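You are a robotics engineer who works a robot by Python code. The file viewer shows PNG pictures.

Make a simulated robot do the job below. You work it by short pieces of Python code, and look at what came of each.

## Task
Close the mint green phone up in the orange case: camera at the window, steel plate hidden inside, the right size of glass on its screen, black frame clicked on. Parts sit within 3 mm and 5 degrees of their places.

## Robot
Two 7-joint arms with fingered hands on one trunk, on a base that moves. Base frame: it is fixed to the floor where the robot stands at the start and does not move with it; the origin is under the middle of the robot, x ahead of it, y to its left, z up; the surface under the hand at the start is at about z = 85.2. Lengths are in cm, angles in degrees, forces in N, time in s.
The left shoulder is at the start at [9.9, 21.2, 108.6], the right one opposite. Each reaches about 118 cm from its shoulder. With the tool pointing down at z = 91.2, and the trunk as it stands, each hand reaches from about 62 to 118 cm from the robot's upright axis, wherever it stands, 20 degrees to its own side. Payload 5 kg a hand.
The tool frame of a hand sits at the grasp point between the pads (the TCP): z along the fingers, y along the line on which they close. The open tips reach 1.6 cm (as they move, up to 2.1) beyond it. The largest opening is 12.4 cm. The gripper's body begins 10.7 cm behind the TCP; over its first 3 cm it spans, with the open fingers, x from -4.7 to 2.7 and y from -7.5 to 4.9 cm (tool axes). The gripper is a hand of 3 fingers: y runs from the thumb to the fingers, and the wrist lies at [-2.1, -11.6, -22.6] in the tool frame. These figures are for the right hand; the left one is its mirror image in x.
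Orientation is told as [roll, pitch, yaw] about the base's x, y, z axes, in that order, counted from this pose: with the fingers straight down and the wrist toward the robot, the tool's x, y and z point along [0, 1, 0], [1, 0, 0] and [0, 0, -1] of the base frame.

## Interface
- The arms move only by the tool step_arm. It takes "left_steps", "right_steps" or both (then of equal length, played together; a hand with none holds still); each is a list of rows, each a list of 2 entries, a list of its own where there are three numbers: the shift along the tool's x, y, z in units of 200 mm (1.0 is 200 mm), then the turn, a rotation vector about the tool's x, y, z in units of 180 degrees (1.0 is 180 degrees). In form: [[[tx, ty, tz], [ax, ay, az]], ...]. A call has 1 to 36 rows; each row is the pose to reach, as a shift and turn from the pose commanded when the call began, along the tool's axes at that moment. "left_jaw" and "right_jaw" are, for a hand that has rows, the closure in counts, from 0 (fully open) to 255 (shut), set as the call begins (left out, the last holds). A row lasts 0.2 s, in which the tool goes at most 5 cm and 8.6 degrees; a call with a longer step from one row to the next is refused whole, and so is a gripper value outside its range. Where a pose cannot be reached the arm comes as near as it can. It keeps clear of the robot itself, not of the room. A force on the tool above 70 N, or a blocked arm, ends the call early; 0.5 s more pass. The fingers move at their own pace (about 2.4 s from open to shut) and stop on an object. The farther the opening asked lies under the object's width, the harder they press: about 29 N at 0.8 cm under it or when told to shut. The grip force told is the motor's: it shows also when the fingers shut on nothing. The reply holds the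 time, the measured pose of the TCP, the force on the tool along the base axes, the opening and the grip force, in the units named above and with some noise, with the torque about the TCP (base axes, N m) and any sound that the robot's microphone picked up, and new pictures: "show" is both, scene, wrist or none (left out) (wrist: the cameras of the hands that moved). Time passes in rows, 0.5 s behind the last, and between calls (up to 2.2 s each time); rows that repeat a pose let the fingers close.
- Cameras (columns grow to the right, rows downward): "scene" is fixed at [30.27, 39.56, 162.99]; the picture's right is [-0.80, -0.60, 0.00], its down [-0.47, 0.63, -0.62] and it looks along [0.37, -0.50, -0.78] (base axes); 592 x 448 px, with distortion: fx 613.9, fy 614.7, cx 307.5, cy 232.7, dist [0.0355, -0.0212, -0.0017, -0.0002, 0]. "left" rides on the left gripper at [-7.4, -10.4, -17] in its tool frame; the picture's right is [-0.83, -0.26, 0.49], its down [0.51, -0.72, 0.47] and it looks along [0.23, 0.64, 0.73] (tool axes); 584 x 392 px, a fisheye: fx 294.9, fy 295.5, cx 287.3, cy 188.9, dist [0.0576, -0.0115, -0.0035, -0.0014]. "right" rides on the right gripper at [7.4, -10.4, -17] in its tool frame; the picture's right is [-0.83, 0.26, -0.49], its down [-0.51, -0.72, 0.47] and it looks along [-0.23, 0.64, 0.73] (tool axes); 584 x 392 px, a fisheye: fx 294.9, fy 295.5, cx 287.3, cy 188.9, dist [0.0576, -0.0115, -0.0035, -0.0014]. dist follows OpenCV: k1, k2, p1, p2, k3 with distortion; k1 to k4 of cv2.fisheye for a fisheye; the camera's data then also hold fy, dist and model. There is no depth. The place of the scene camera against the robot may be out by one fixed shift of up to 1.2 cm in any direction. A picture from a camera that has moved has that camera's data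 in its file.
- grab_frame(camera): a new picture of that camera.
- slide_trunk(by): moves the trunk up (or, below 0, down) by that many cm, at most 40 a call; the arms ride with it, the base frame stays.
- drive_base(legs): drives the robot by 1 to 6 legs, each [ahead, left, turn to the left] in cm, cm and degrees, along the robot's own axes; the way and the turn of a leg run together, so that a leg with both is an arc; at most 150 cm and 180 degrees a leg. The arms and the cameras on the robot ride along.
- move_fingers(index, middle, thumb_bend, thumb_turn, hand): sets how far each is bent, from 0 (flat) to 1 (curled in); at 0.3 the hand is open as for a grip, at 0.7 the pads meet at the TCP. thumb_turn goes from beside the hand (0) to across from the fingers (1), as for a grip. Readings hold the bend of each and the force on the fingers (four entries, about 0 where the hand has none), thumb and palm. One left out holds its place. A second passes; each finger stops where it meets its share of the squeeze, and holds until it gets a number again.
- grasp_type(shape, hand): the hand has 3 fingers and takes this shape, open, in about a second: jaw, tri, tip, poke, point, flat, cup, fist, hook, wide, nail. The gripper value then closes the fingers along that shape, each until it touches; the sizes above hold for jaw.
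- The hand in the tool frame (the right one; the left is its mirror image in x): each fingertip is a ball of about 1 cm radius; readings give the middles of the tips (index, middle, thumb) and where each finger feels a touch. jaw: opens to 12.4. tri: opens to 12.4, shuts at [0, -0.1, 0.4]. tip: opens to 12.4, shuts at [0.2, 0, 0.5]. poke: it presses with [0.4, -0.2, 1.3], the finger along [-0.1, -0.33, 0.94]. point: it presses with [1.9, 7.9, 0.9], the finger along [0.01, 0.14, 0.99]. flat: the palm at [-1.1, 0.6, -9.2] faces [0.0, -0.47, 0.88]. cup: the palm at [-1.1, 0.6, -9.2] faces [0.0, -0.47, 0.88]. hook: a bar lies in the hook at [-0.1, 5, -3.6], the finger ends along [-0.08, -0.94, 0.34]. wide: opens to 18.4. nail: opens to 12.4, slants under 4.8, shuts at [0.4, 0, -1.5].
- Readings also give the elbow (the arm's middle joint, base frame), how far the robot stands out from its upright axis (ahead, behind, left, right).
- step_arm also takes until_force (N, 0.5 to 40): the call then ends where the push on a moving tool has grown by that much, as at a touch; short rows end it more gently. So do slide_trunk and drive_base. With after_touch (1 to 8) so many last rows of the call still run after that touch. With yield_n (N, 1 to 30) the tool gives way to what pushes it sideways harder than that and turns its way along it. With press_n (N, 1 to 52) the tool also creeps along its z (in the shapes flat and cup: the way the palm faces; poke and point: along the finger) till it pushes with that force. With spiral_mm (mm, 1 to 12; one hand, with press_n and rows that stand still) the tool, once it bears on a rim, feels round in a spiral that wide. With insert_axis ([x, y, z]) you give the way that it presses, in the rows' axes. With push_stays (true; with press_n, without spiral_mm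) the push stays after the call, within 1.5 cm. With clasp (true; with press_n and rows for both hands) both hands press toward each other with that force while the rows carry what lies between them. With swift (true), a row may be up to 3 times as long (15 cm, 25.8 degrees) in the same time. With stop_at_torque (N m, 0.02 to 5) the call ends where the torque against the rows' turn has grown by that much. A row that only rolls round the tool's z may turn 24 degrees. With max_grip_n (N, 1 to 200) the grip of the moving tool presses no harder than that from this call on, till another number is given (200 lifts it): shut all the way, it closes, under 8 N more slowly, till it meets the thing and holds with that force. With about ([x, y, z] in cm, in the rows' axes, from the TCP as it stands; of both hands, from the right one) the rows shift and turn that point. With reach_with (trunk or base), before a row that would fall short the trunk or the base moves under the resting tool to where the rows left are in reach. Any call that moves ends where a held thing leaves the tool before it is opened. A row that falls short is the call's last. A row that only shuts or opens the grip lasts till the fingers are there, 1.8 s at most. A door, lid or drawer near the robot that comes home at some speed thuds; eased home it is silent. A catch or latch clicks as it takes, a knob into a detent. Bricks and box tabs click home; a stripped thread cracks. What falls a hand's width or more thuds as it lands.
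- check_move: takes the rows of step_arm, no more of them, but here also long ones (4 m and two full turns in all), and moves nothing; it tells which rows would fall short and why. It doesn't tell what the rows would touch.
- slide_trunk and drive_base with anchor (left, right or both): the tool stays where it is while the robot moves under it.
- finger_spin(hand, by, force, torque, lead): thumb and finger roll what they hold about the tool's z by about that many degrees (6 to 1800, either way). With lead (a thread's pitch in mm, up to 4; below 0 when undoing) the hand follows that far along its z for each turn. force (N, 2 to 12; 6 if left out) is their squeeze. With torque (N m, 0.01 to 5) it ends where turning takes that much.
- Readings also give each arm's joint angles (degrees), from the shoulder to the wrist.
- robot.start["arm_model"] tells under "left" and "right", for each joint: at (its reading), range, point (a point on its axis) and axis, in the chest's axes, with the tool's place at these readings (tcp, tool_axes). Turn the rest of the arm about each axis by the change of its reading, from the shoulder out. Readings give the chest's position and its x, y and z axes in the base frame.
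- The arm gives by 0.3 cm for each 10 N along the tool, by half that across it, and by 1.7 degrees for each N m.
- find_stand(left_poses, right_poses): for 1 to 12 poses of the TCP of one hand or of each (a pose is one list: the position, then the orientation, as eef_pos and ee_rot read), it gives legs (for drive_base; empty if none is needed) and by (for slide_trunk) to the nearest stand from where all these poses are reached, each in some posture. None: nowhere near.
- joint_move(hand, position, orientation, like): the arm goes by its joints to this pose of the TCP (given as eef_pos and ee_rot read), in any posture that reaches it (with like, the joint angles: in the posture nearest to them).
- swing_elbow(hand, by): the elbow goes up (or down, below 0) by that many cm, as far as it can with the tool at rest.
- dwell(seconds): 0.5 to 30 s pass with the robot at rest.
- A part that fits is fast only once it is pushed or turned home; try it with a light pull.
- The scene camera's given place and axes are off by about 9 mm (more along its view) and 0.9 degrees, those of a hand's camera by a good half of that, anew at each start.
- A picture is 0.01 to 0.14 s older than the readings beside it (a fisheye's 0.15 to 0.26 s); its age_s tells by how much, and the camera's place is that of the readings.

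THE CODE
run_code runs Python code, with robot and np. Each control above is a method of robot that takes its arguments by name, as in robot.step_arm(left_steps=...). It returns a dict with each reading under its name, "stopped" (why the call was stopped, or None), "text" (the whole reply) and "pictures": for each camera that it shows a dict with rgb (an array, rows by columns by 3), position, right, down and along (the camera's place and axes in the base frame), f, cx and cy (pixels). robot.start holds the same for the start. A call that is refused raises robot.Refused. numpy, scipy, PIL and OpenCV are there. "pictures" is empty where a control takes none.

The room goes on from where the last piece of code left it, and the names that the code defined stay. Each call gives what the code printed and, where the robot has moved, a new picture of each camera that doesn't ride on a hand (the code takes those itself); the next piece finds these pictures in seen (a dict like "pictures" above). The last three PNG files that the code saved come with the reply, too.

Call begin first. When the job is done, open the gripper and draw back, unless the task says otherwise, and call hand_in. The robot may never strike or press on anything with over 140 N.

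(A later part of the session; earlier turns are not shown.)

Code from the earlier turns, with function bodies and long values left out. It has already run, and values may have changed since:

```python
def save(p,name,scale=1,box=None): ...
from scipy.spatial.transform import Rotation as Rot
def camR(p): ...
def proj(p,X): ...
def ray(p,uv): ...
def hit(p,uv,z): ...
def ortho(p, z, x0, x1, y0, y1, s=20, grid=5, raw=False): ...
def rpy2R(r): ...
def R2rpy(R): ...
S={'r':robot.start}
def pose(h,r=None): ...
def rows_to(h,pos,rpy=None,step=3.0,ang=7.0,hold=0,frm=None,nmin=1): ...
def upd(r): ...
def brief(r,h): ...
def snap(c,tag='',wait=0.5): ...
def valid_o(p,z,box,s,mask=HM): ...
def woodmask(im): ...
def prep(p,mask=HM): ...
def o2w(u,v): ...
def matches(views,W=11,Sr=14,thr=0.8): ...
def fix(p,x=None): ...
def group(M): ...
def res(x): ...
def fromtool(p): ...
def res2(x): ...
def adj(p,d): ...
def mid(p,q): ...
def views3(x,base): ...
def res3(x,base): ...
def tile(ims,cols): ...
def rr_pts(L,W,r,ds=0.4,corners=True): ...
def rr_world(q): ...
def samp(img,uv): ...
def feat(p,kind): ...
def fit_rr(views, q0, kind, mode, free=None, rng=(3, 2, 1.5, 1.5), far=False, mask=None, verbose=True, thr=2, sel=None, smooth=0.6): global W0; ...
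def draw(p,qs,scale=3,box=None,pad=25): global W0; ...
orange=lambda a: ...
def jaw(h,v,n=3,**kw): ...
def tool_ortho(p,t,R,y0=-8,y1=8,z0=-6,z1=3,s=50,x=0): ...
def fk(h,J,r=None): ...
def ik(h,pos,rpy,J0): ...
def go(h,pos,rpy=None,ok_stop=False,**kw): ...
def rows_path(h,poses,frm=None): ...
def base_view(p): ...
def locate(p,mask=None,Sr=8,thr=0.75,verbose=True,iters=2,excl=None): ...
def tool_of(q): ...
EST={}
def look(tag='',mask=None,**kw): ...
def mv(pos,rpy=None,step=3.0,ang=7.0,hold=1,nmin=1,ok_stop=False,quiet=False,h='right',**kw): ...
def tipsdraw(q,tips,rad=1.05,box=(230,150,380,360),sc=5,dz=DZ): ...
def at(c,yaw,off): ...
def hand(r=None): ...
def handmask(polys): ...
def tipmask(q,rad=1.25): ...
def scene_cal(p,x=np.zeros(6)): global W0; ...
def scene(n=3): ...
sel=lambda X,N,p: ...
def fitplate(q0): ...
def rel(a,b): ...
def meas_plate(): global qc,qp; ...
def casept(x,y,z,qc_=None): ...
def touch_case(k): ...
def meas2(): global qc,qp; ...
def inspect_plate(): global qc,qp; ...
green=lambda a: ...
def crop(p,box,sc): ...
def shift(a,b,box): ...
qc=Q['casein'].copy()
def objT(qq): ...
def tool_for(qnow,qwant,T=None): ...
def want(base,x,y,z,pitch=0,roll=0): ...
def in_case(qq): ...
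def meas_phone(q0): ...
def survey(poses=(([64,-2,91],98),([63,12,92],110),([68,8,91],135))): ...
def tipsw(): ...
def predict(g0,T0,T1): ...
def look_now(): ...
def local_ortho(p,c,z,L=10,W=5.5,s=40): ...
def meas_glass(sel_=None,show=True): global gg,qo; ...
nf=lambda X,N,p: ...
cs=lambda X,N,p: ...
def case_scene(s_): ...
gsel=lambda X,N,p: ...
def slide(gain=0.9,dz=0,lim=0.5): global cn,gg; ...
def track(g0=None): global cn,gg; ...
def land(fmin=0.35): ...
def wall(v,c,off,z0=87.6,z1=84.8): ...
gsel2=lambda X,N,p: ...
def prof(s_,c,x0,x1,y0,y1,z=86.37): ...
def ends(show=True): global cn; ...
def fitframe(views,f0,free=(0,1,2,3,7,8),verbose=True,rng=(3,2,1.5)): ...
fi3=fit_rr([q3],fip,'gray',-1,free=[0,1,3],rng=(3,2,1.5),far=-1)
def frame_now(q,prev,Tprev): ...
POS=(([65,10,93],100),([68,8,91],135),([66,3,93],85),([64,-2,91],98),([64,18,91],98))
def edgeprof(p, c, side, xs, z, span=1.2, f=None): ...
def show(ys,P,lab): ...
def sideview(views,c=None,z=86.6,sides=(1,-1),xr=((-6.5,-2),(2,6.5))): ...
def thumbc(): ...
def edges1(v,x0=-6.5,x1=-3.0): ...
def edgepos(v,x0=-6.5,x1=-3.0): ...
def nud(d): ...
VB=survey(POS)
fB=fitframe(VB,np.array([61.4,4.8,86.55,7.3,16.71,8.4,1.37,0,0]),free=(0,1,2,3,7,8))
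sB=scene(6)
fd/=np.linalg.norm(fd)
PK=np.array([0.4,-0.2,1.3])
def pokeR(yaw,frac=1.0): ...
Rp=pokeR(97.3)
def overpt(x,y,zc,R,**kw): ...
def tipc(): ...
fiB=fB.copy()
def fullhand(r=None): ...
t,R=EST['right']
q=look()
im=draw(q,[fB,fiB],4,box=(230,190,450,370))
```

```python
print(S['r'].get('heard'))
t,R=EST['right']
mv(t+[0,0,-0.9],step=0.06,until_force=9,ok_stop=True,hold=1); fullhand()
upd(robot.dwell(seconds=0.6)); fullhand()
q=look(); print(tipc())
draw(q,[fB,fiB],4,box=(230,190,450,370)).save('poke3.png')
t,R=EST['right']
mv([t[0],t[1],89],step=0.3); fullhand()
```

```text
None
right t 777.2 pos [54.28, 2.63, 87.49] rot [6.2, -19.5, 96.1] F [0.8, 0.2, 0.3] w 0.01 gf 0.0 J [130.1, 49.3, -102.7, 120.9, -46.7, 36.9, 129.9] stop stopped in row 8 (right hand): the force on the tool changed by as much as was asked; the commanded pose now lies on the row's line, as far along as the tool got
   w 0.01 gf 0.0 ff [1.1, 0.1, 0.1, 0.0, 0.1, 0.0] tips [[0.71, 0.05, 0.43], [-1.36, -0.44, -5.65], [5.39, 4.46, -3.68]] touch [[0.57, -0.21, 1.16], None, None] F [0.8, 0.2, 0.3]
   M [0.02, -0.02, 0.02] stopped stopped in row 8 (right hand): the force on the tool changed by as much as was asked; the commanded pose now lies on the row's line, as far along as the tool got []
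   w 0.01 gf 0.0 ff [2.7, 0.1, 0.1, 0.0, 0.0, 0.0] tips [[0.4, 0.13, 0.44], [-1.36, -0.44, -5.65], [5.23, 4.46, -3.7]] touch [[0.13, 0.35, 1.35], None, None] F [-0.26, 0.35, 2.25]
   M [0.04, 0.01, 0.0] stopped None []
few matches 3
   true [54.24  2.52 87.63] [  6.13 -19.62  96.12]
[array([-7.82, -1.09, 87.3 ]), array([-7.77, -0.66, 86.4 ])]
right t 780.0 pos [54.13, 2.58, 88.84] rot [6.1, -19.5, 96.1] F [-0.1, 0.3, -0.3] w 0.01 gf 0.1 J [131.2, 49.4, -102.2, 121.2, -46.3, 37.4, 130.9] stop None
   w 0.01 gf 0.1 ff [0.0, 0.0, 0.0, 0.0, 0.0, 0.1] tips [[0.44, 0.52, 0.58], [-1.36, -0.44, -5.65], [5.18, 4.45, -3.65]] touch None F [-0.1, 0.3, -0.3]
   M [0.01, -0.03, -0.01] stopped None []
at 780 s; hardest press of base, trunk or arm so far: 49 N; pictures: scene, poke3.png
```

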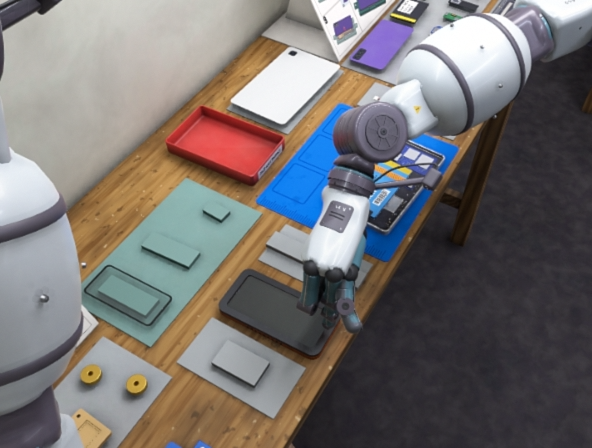

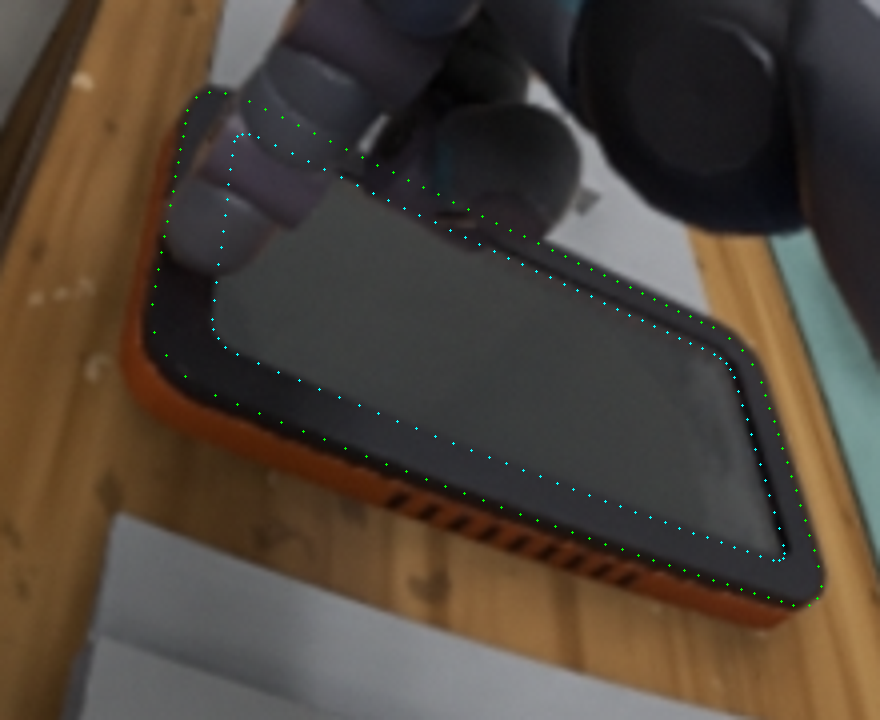

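```python
TIP=np.array([0.44,0.45,0.55])
def press_at(x,y,R=None,F=12,tag=None,rows=10):
    R=Rp if R is None else R
    if EST['right'] is None: look_now()
    t,_=EST['right']
    mv([t[0],t[1],max(t[2],89.3)],step=1.0,quiet=True)
    p=casept(x,y,88.0)-R@TIP
    mv([p[0],p[1],89.3],R2rpy(R),quiet=True); mv(p,R2rpy(R),step=0.7,quiet=True)
    q=look_now(); print('above',tipc())
    t,_=EST['right']; mv([p[0],p[1],t[2]-1.2],step=0.1,until_force=2.5,ok_stop=True,quiet=True); fullhand()
    q=look_now(); tc=tipc(); print('touch',tc)
    return q
def push(F=12,rows=12):
    upd(robot.step_arm(right_steps=[[[0,0,0],[0,0,0]]]*rows,press_n=F)); EST['right']=None; fullhand()
    q=look_now(); print('pushed',tipc()); return q
q=press_at(7.8,0.2)
draw(q,[fB,fiB],4,box=(130,130,380,330)).save('poke4.png')
```

```text
loc n 68 spread [14.8  7.5] d [-0.07 -0.03 -0.03 -0.02  0.04  0.03] med 0.06
above [array([ 7.77,  0.42, 87.71]), None]
   w 0.01 gf 0.0 ff [2.5, 0.0, 0.1, 0.0, 0.0, 0.0] tips [[0.37, 0.37, 0.57], [-1.36, -0.44, -5.65], [5.11, 4.34, -3.67]] touch [[0.31, 0.61, 1.4], None, None] F [-0.1, 0.6, 2.4]
   M [0.05, 0.03, -0.01] stopped stopped in row 10 (right hand): the force on the tool changed by as much as was asked; the commanded pose now lies on the row's line, as far along as the tool got []
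loc n 59 spread [10.4  6.2] d [-0.01 -0.02  0.02  0.02  0.06 -0.02] med 0.07
touch [array([ 7.79,  0.18, 87.13]), array([ 7.77,  0.67, 86.42])]
at 786 s; hardest press of base, trunk or arm so far: 49 N; pictures: scene, poke4.png
```

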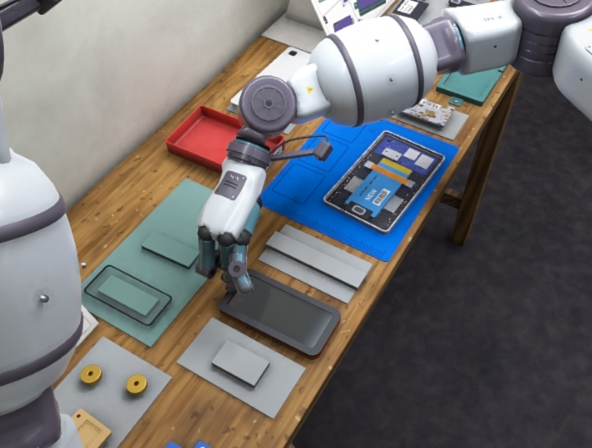

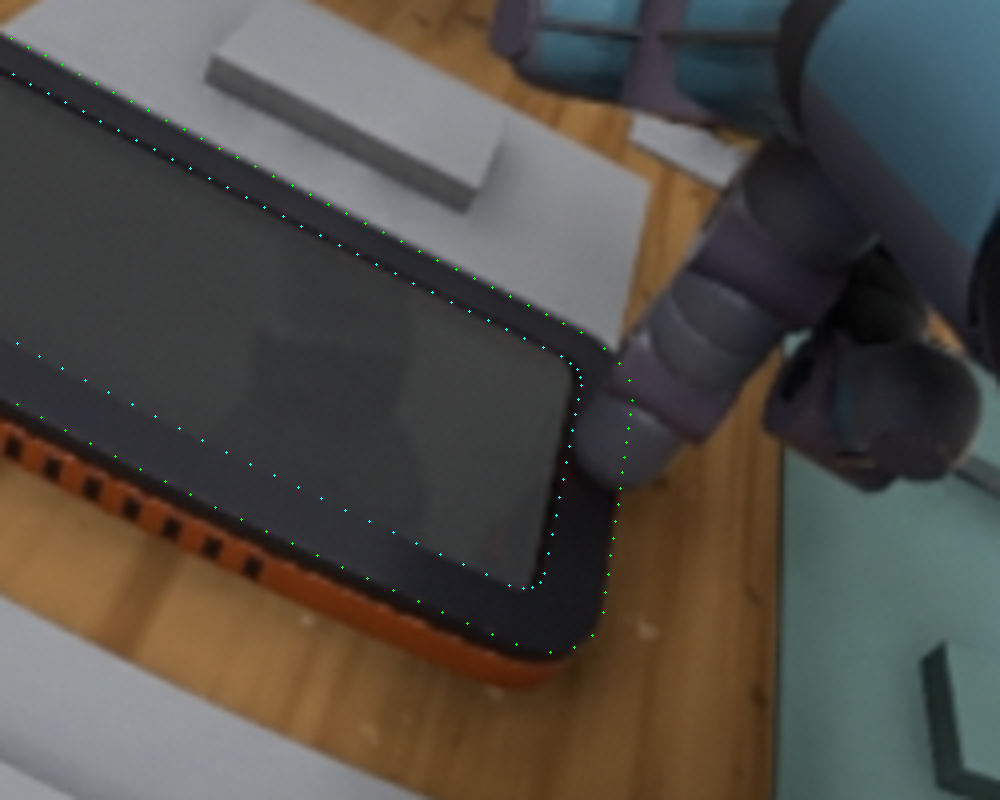

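```python
q=push(14,12)
draw(q,[fB,fiB],4,box=(130,130,380,330)).save('poke5.png')
t,R=EST['right']
mv([t[0],t[1],89],step=0.3); fullhand()
```

```text
w 0.01 gf 0.0 ff [13.4, 0.1, 0.1, 0.0, 0.1, 0.1] tips [[0.51, -0.17, 0.34], [-1.36, -0.44, -5.65], [5.27, 4.42, -3.77]] touch [[0.17, 0.04, 1.35], None, None] F [0.2, 1.66, 13.3]
   M [0.11, 0.06, 0.04] stopped None []
loc n 67 spread [14.3  7.3] d [ 0.03 -0.03  0.08 -0.01 -0.05 -0.01] med 0.06
pushed [array([ 7.78, -0.26, 87.26]), array([ 8.02,  0.28, 86.35])]
right t 791.0 pos [69.66, 5.68, 88.19] rot [6.0, -18.8, 96.4] F [1.0, 0.3, 0.5] w 0.01 gf 0.0 J [126.1, 36.9, -96.3, 95.2, -40.5, 49.4, 121.3] stop None
   w 0.01 gf 0.0 ff [0.0, 0.1, 0.0, 0.0, 0.0, 0.0] tips [[0.41, 0.6, 0.52], [-1.36, -0.44, -5.65], [5.27, 4.42, -3.77]] touch None F [1.0, 0.3, 0.5]
   M [0.0, 0.0, -0.02] stopped None []
at 791 s; hardest press of base, trunk or arm so far: 49 N; pictures: scene, poke5.png
```

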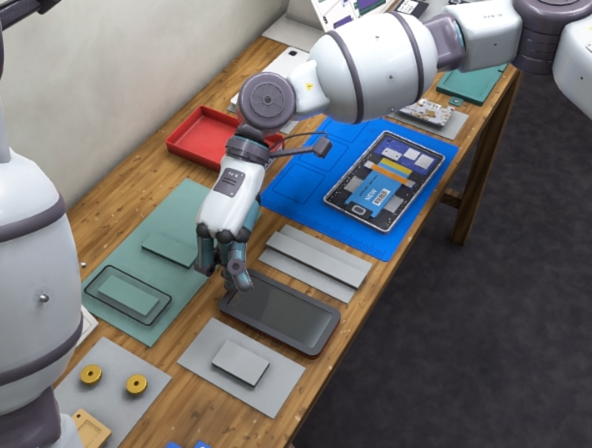

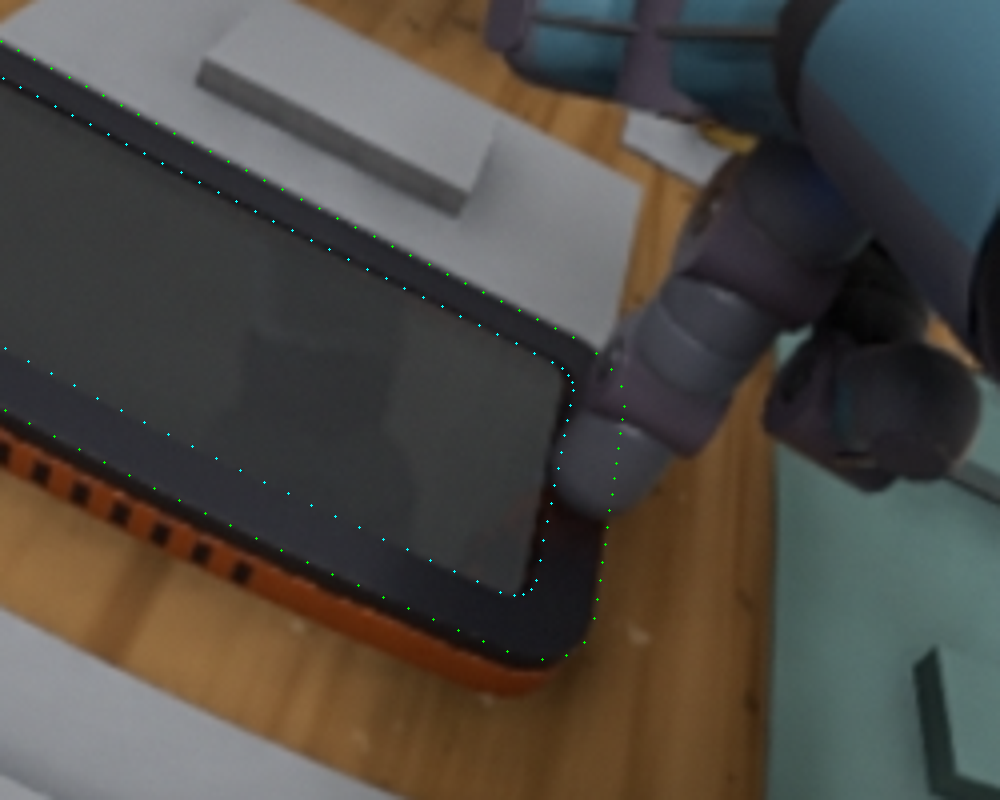

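```python
look_now(); t,R=EST['right']
mv([t[0],t[1],93],step=1.5,quiet=True)
mv([65,10,93],[0,0,100],quiet=True)
upd(robot.grasp_type(shape='jaw',hand='right')); jaw('right',0,8); hand()
look()
VC=survey(POS)
for v in VC: v['mask']=tipmask(v)
fC=fitframe(VC,np.array([61.4,4.8,86.5,7.3,16.71,8.4,1.37,0,0]),free=(0,1,2,3,7,8))
print('before',fB.round(3)); print('rel',rel(fC,qc).round(2))
tile([draw(v,[fC],3) for v in VC[:4]],2).save('f_survC2.png')
sC=scene(6); tile([crop(sB,(210,255,360,370),6),crop(sC,(210,255,360,370),6)],2).save('f_survC_s.png')
print('case',case_scene(sB).round(2)[:4],case_scene(sC).round(2)[:4])
```

```text
loc n 84 spread [16.8  7. ] d [-0.03 -0.01 -0.03  0.01  0.06  0.02] med 0.07
   w 5.28 gf 0.0 ff [0.1, 0.0, 0.0, 0.0, 0.1, 0.1] tips [[0.9, 6.84, 0.51], [-1.51, 7.18, 0.47], [5.72, 4.94, -4.48]] touch None F [0.14, -0.13, -0.23]
loc n 113 spread [18.1  4. ] d [ 0.07 -0.06 -0.06 -0.06  0.   -0.05] med 0.06
   true [64.93  9.89 93.04] [ 0.15 -0.11 99.86]
loc n 113 spread [18.1  4. ] d [-0.13 -0.06 -0.12 -0.08  0.04  0.03] med 0.05
   true [65.03  9.92 93.06] [ 0.2  -0.14 99.91]
loc n 6 spread [7.6 1.8] d [-0.02 -0.08  0.03 -0.03  0.01  0.04] med 0.26
   true [67.9   7.93 90.99] [ -0.14   0.28 135.36]
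loc n 144 spread [18.8 11.2] d [-0.04 -0.08 -0.01 -0.02  0.01 -0.02] med 0.06
   true [66.01  3.25 92.94] [ 0.13  0.08 85.21]
loc n 92 spread [18.4 12.1] d [-0.04 -0.07 -0.04  0.   -0.01  0.02] med 0.07
   true [64.05 -2.01 91.02] [-0.15  0.04 97.63]
loc n 95 spread [15.1  1.8] d [-0.11 -0.15 -0.04 -0.06  0.03  0.04] med 0.06
   true [63.96 17.93 91.2 ] [-0.04 -0.09 97.99]
[61.389  4.759 86.555  7.526 16.71   8.4    1.37  -0.399  0.578] n 282 med 0.109
before [61.405  4.808 86.502  7.336 16.71   8.4    1.37  -0.532  0.348]
rel [-0.01 -0.04  0.28]
case [61.36  4.93 85.97  8.43] [61.32  4.93 85.97  8.59]
at 819 s; hardest press of base, trunk or arm so far: 49 N; pictures: scene, f_survC2.png, f_survC_s.png
```

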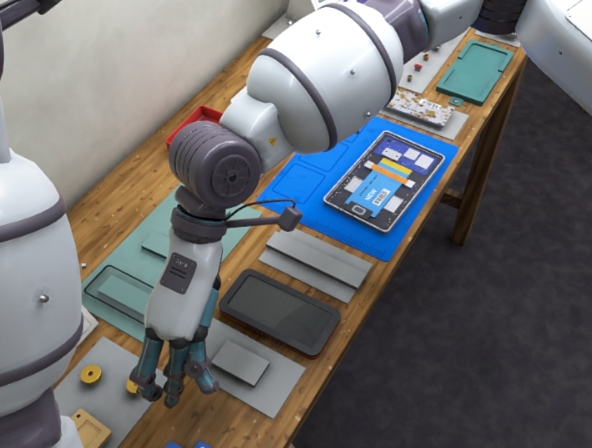

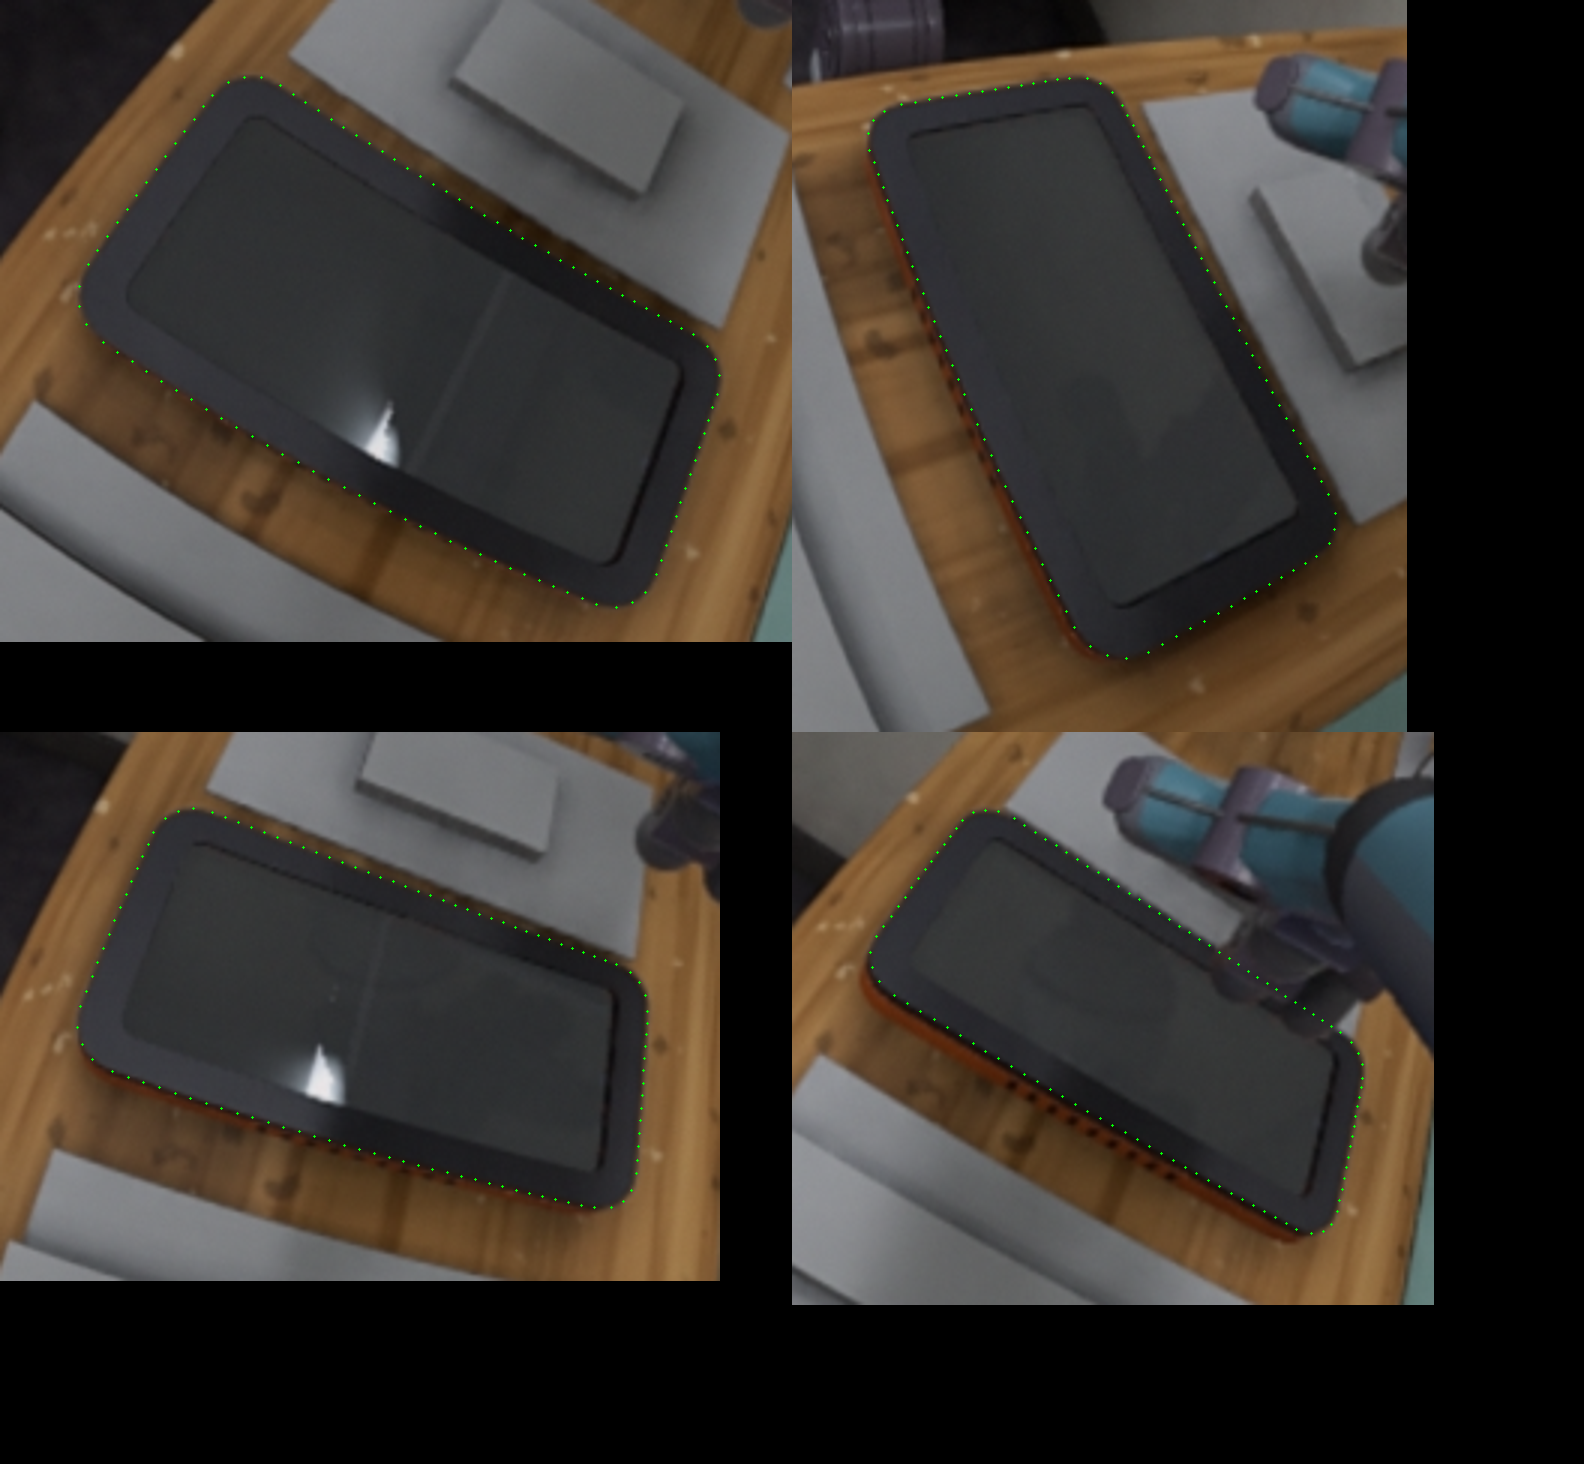

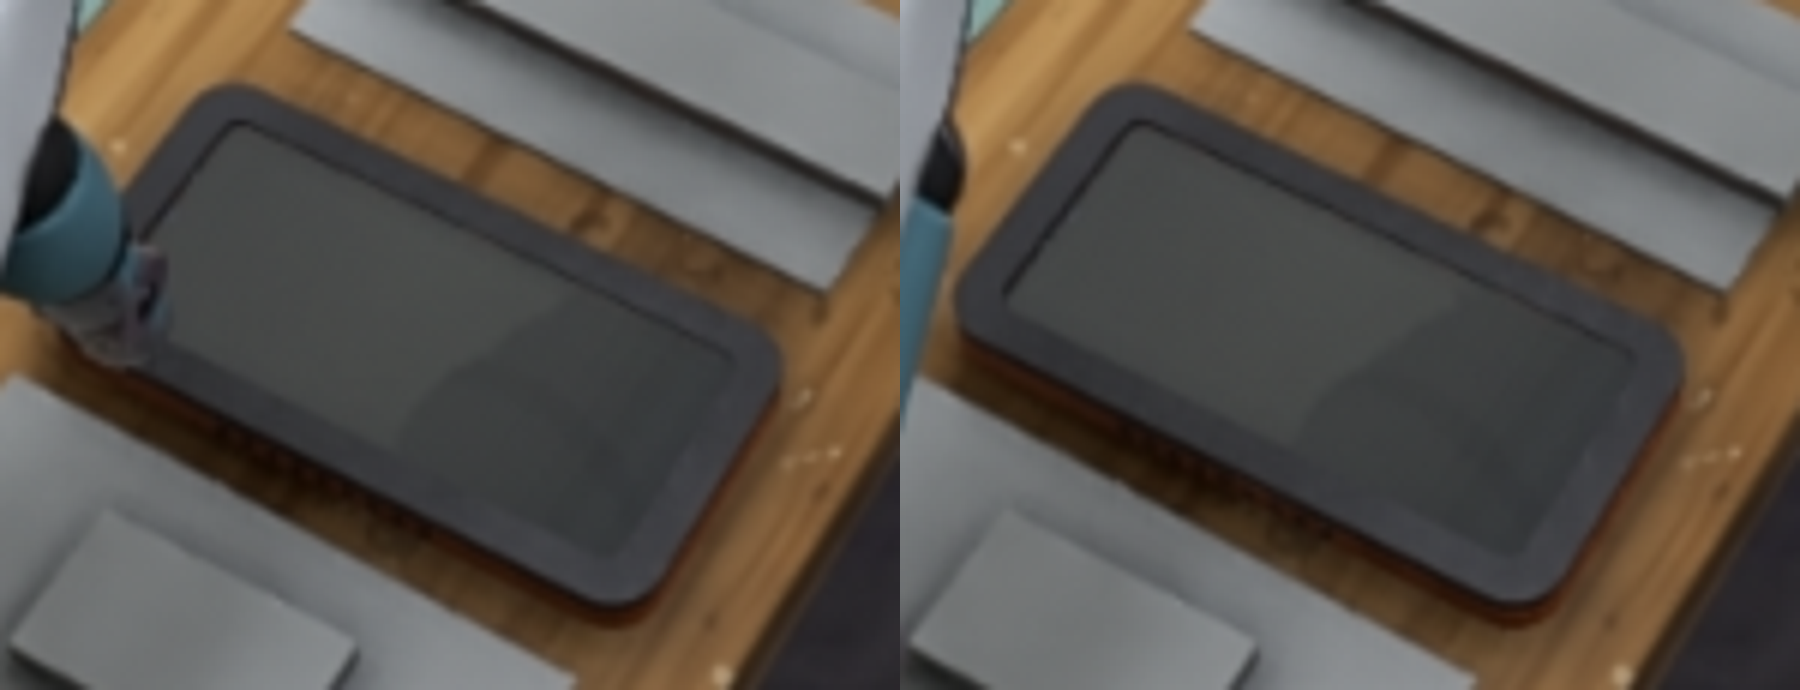

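```python
print(S['r']['right_bend'],S['r']['right_shape']); hand()
for nm,V in (('B',VB),('C',VC)):
    print(nm,fitframe([V[i] for i in (0,2,3,4)],fC,verbose=False,rng=(2,1.5))[[0,1,2,3,7,8]].round(2))
t,R=EST['right']; mv([62,10,95],[0,0,97.5],quiet=True)
upd(robot.grasp_type(shape='jaw',hand='right')); hand(); print(S['r']['right_bend'],S['r']['stopped'])
upd(robot.dwell(seconds=2)); hand(); print(S['r']['right_bend'])
```

```text
[0.31, 0.3, 0.0, 0.0] jaw
   w 5.28 gf 0.0 ff [0.1, 0.0, 0.1, 0.1, 0.1, 0.0] tips [[0.95, 6.93, 0.53], [-1.51, 7.18, 0.47], [5.74, 4.93, -4.5]] touch None F [-0.4, 0.12, -0.24]
B [61.4   4.81 86.5   7.32 -0.5   0.14]
C [61.38  4.76 86.52  7.43 -0.19  0.2 ]
   w 5.28 gf 0.0 ff [0.0, 0.0, 0.0, 0.0, 0.1, 0.0] tips [[0.95, 6.93, 0.53], [-1.51, 7.18, 0.47], [5.64, 4.86, -4.45]] touch None F [0.4, -0.3, 0.4]
[0.31, 0.3, 0.0, 0.0] None
   w 5.28 gf 0.0 ff [0.0, 0.1, 0.0, 0.0, 0.1, 0.0] tips [[0.95, 6.93, 0.53], [-1.51, 7.18, 0.47], [5.59, 4.91, -4.33]] touch None F [0.08, 0.0, 0.09]
[0.31, 0.3, 0.0, 0.0]
at 826 s; hardest press of base, trunk or arm so far: 49 N; pictures: scene
```

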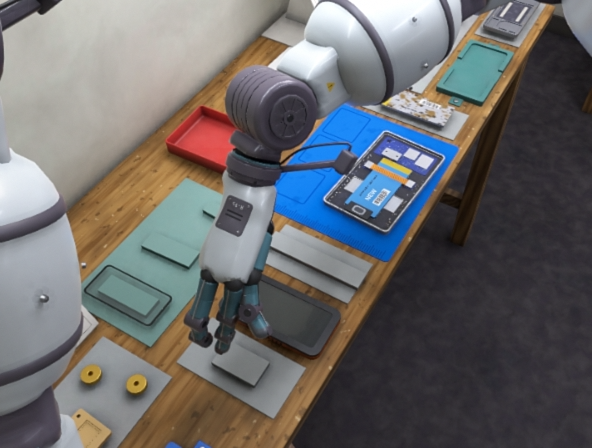

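```python
upd(robot.move_fingers(thumb_turn=1.0,thumb_bend=0.3,hand='right')); hand(); print(S['r']['right_bend'])
upd(robot.dwell(seconds=2)); hand(); print(S['r']['right_bend'])
upd(robot.grasp_type(shape='jaw',hand='right')); hand(); print(S['r']['right_bend'])
upd(robot.dwell(seconds=2)); hand(); print(S['r']['right_bend'])
q=look(); save(q,'thumb0.png',2)
```

```text
w 9.65 gf 0.1 ff [0.1, 0.0, 0.0, 0.1, 0.0, 0.0] tips [[0.95, 6.93, 0.53], [-1.51, 7.18, 0.47], [7.47, -1.91, -0.95]] touch None F [0.13, -0.31, -0.18]
[0.31, 0.3, 0.33, 0.54]
   w 12.67 gf 0.1 ff [0.0, 0.1, 0.0, 0.0, 0.0, 0.1] tips [[0.95, 6.93, 0.53], [-1.51, 7.18, 0.47], [0.0, -7.14, 0.2]] touch None F [0.24, -0.14, -0.02]
[0.31, 0.3, 0.33, 0.97]
   w 11.77 gf 0.0 ff [0.0, 0.0, 0.0, 0.0, 0.0, 0.0] tips [[0.95, 6.93, 0.53], [-1.51, 7.18, 0.47], [0.0, -7.14, 0.2]] touch None F [0.5, -0.2, -0.4]
[0.31, 0.3, 0.33, 0.97]
   w 11.74 gf 0.0 ff [0.0, 0.0, 0.0, 0.0, 0.1, 0.0] tips [[0.95, 6.93, 0.53], [-1.46, 7.14, 0.51], [0.0, -7.14, 0.2]] touch None F [0.01, 0.07, 0.03]
[0.31, 0.3, 0.33, 0.97]
loc n 109 spread [18.4  4.1] d [-0.03 -0.06 -0.06 -0.06 -0.02  0.02] med 0.07
   true [62.17 10.   94.82] [ 0.01  0.02 97.41]
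at 834 s; hardest press of base, trunk or arm so far: 49 N; pictures: scene, thumb0.png
```

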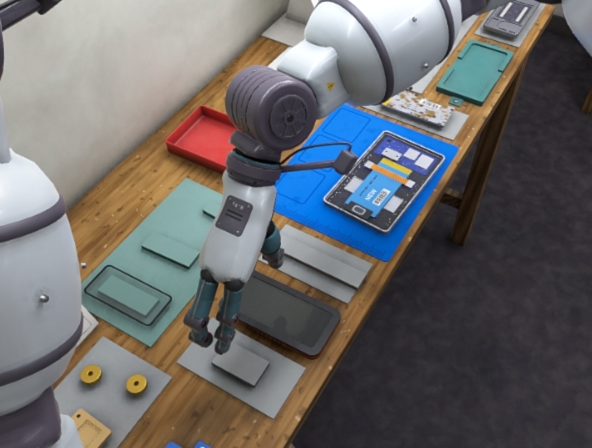

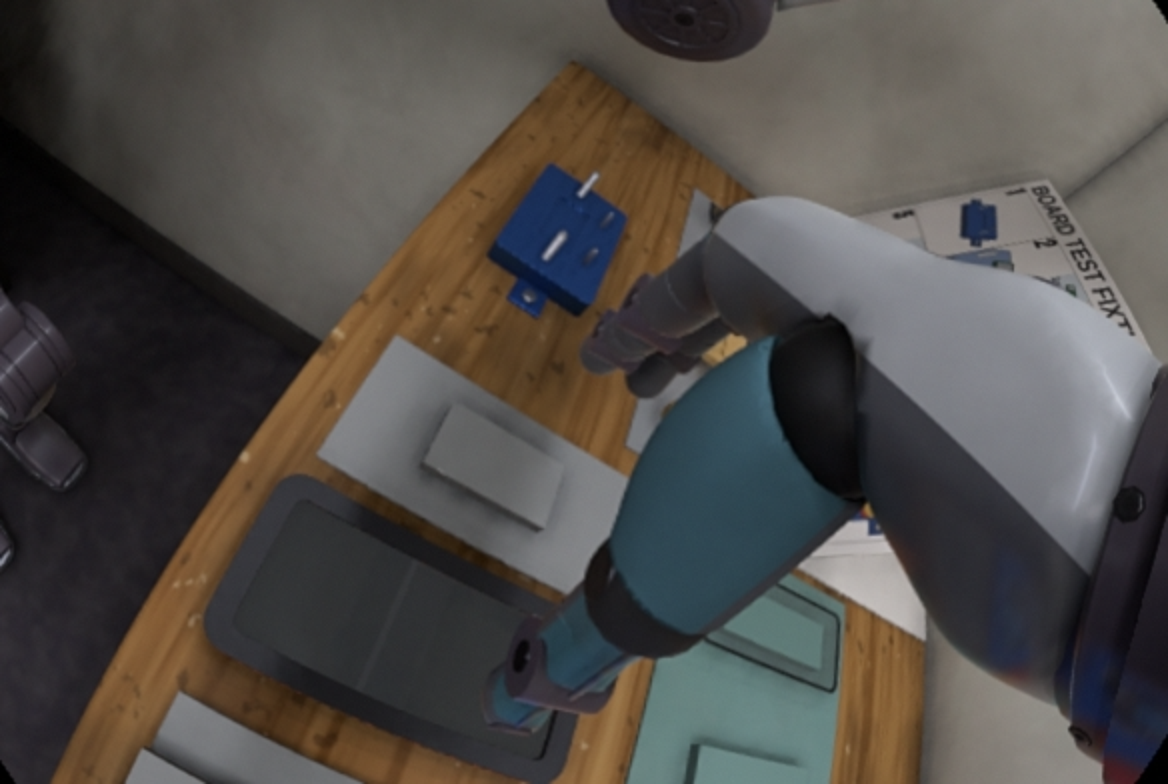

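```python
jaw('right',68,8,max_grip_n=8); hand()
RG=[0,-1.15,97.4]
PG=casept(-0.15,0.03,0)
mv(PG+[0,0,89.5],RG,quiet=True); look()
mv(PG+[0,0,88.0],RG,step=0.8,quiet=True); look(); tipsw()
mv(PG+[0,0,86.8],RG,step=0.2,until_force=2.5,ok_stop=True); fullhand()
qg0=look(); tipsw(); sg0=scene(5)
crop(qg0,(140,130,420,360),4).save('pull0.png')
```

```text
w 9.04 gf 0.0 ff [0.0, 0.1, 0.0, 0.0, 0.0, 0.1] tips [[0.79, 5.54, 0.52], [-1.46, 5.51, 0.47], [-0.02, -5.62, 0.32]] touch None F [0.0, -0.09, -0.07]
loc n 60 spread [19.3  6.9] d [-0.04  0.01 -0.05 -0.03 -0.   -0.01] med 0.05
   true [61.05  5.13 89.42] [ 0.18 -1.31 97.34]
loc n 59 spread [16.6  9.1] d [ 0.07 -0.13 -0.07 -0.05  0.03 -0.03] med 0.06
   true [61.43  4.6  88.02] [-0.09 -0.94 97.4 ]
   0 [59.94 10.   87.59] None
   1 [62.17 10.26 87.64] None
   2 [62.18 -0.96 87.61] None
right t 843.8 pos [61.22, 4.9, 86.8] rot [0.2, -1.3, 97.4] F [0.7, 0.1, 0.7] w 9.03 gf 0.0 J [140.4, 36.3, -109.5, 112.5, -60.2, 42.4, 143.7] stop None
   w 9.03 gf 0.0 ff [0.0, 0.0, 0.1, 0.0, 0.0, 0.0] tips [[0.79, 5.54, 0.52], [-1.46, 5.51, 0.47], [-0.02, -5.62, 0.32]] touch None F [0.7, 0.1, 0.7]
   M [0.01, 0.03, 0.0] stopped None []
loc n 54 spread [14.9  9.1] d [-0.07 -0.11  0.03  0.02 -0.06 -0.07] med 0.07
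   true [61.12  4.78 86.89] [ 0.17 -1.31 97.33]
   0 [59.63 10.19 86.5 ] None
   1 [61.86 10.44 86.55] None
   2 [61.86 -0.78 86.44] None
at 844 s; hardest press of base, trunk or arm so far: 49 N; pictures: scene, pull0.png
```

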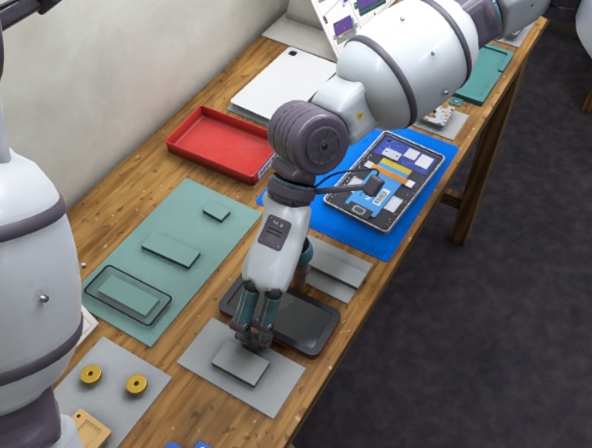

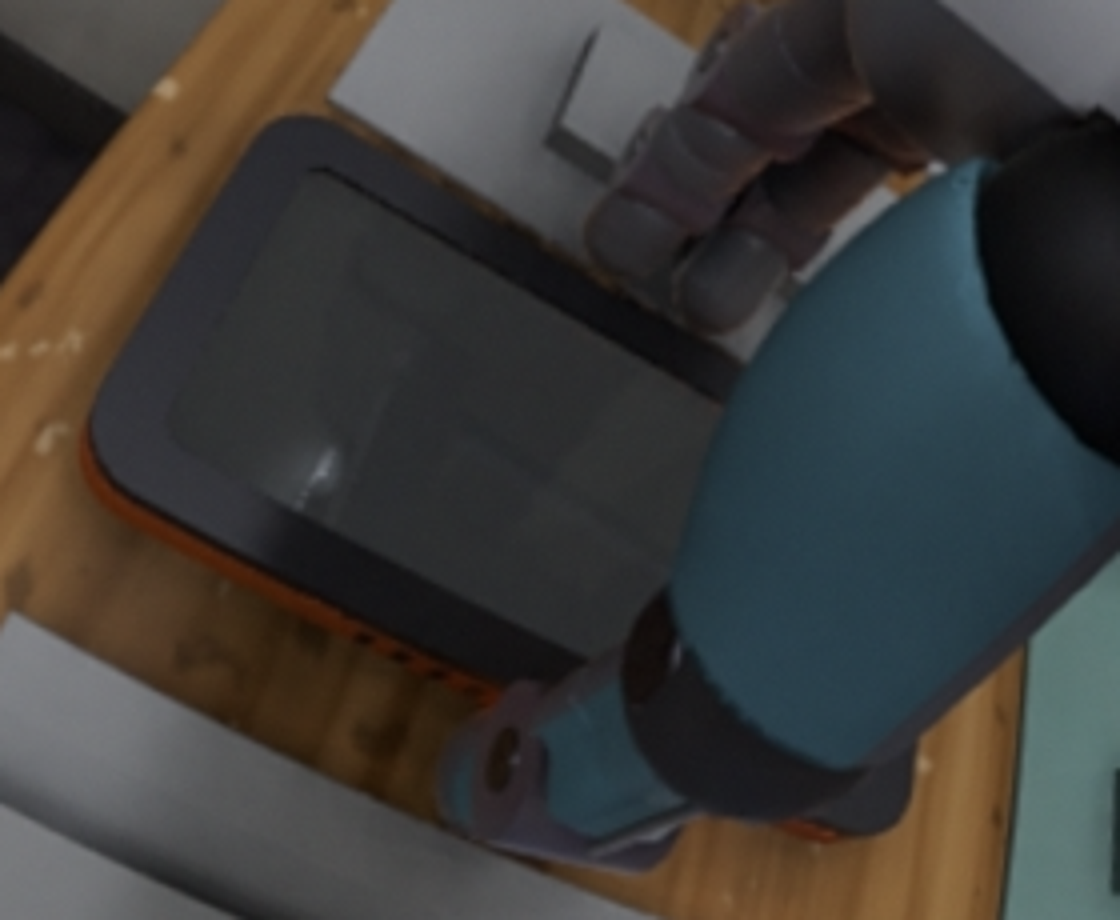

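```python
t,R=EST['right']; mv(t+[0.05,0,-0.13],step=0.05,until_force=2.5,ok_stop=True,quiet=True); look(); tipsw()
jaw('right',88,5,max_grip_n=8); fullhand()
jaw('right',100,5,max_grip_n=8); fullhand()
upd(robot.dwell(seconds=1.5)); fullhand()
qg1=look(); tipsw(); sg1=scene(5)
crop(qg1,(140,130,420,360),4).save('pull1.png')
```

```text
loc n 53 spread [14.9  9.1] d [-0.09 -0.07 -0.12 -0.02 -0.02 -0.04] med 0.07
   true [61.2   4.7  86.78] [ 0.17 -1.29 97.34]
   0 [59.7  10.1  86.38] None
   1 [61.94 10.36 86.43] None
   2 [61.93 -0.87 86.33] None
   w 8.12 gf 0.1 ff [1.1, 1.1, 0.0, 0.0, 0.5, 0.0] tips [[0.89, 5.15, 0.49], [-1.67, 5.09, 0.42], [0.06, -5.19, 0.3]] touch [[0.9, 4.23, 0.49], [-1.59, 4.24, 0.48], [0.0, -4.16, 0.44]] F [-0.12, 0.9, -0.02]
   M [-0.01, -0.02, -0.01] stopped None []
   w 7.78 gf 8.3 ff [5.4, 3.3, 0.1, 0.0, 7.2, 0.0] tips [[0.82, 5.01, 0.46], [-1.54, 5.0, 0.43], [0.03, -5.02, 0.33]] touch [[0.88, 4.24, 0.56], [-1.58, 4.15, 0.49], [0.03, -4.22, 0.37]] F [-0.32, 1.23, -0.03]
   M [0.03, -0.02, -0.01] stopped None []
   w 7.78 gf 7.8 ff [5.3, 3.4, 0.0, 0.0, 7.3, 0.1] tips [[0.82, 5.01, 0.46], [-1.54, 5.0, 0.43], [0.03, -5.02, 0.33]] touch [[0.9, 4.21, 0.5], [-1.58, 4.21, 0.43], [0.03, -4.19, 0.36]] F [0.16, 1.46, 0.13]
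   M [0.02, -0.04, 0.01] stopped None []
loc n 54 spread [14.9  9.3] d [-0.09 -0.08 -0.1  -0.03 -0.01 -0.03] med 0.07
   true [61.2   4.72 86.78] [ 0.16 -1.29 97.36]
   0 [59.74  9.6  86.43] [59.76  8.8  86.36]
   1 [62.08  9.89 86.46] [62.19  9.16 86.33]
   2 [61.81 -0.25 86.34] [61.75  0.6  86.25]
at 851 s; hardest press of base, trunk or arm so far: 49 N; pictures: scene, pull1.png
```

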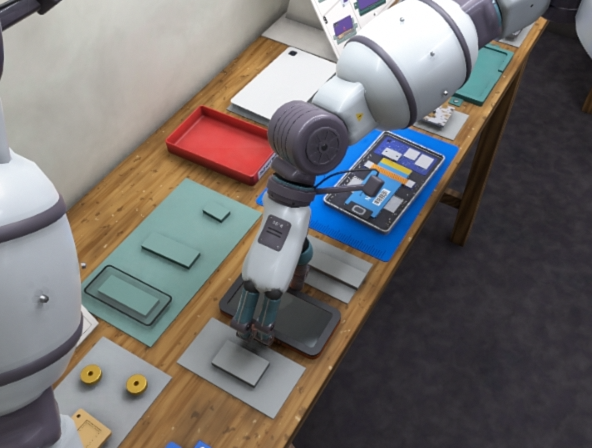

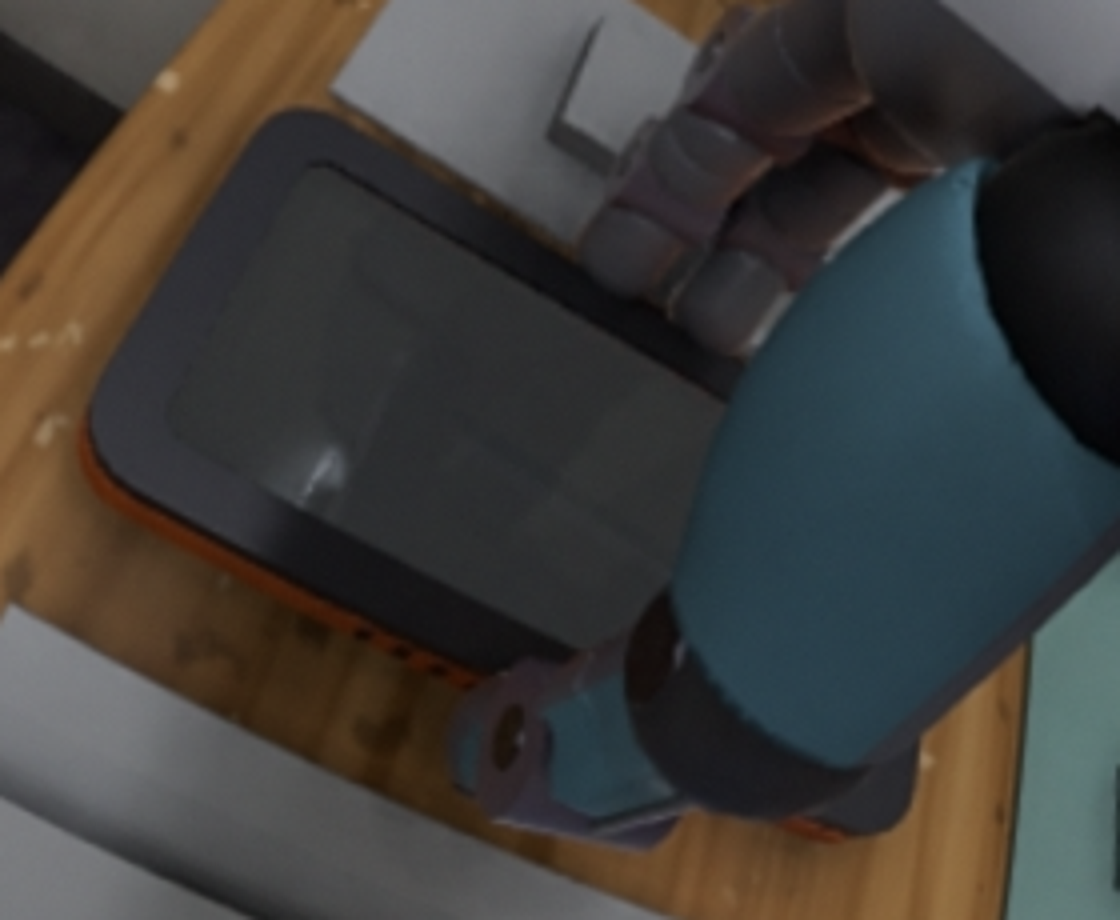

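```python
t,R=EST['right']; Tg=(t.copy(),R.copy())
mv(t+[0,0,0.35],step=0.05,hold=2,ok_stop=True); fullhand()
upd(robot.dwell(seconds=1.5)); fullhand()
qg2=look(); tipsw(); sg2=scene(5)
tile([crop(qg1,(140,150,320,330),5),crop(qg2,(140,150,320,330),5)],2).save('pull2.png')
tile([crop(sg1,(255,300,355,370),9),crop(sg2,(255,300,355,370),9)],2).save('pull2_s.png')
```

```text
right t 852.8 pos [61.21, 4.83, 87.03] rot [0.2, -1.3, 97.4] F [0.4, 0.1, -1.6] w 7.79 gf 8.4 J [140.4, 36.3, -109.3, 112.4, -60.1, 42.6, 143.6] stop None
   w 7.79 gf 8.4 ff [4.7, 3.1, 0.0, 0.1, 8.0, 0.0] tips [[0.96, 4.86, 0.48], [-1.54, 5.0, 0.43], [-0.05, -5.08, 0.25]] touch [[0.89, 4.25, 0.59], [-1.61, 4.2, 0.65], [-0.1, -4.2, 0.43]] F [-0.21, 0.18, -3.04]
   M [0.01, 0.01, 0.03] stopped None []
   w 7.79 gf 8.4 ff [4.8, 2.9, 0.1, 0.0, 8.0, 0.0] tips [[0.96, 4.86, 0.48], [-1.54, 5.0, 0.43], [0.0, -4.97, 0.25]] touch [[0.88, 4.25, 0.55], [-1.58, 4.16, 0.6], [-0.02, -4.26, 0.48]] F [-0.08, 0.05, -2.7]
   M [-0.03, -0.01, 0.01] stopped None []
loc n 54 spread [14.9  9.1] d [ 0.01 -0.11 -0.    0.01  0.   -0.09] med 0.07
   true [61.22  4.72 87.04] [ 0.19 -1.26 97.33]
   0 [59.65  9.42 86.67] [59.8   8.73 86.54]
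   1 [62.11  9.88 86.71] [62.22  9.07 86.48]
   2 [61.86 -0.21 86.68] [61.68  0.54 86.55]
at 855 s; hardest press of base, trunk or arm so far: 49 N; pictures: scene, pull2.png, pull2_s.png
```

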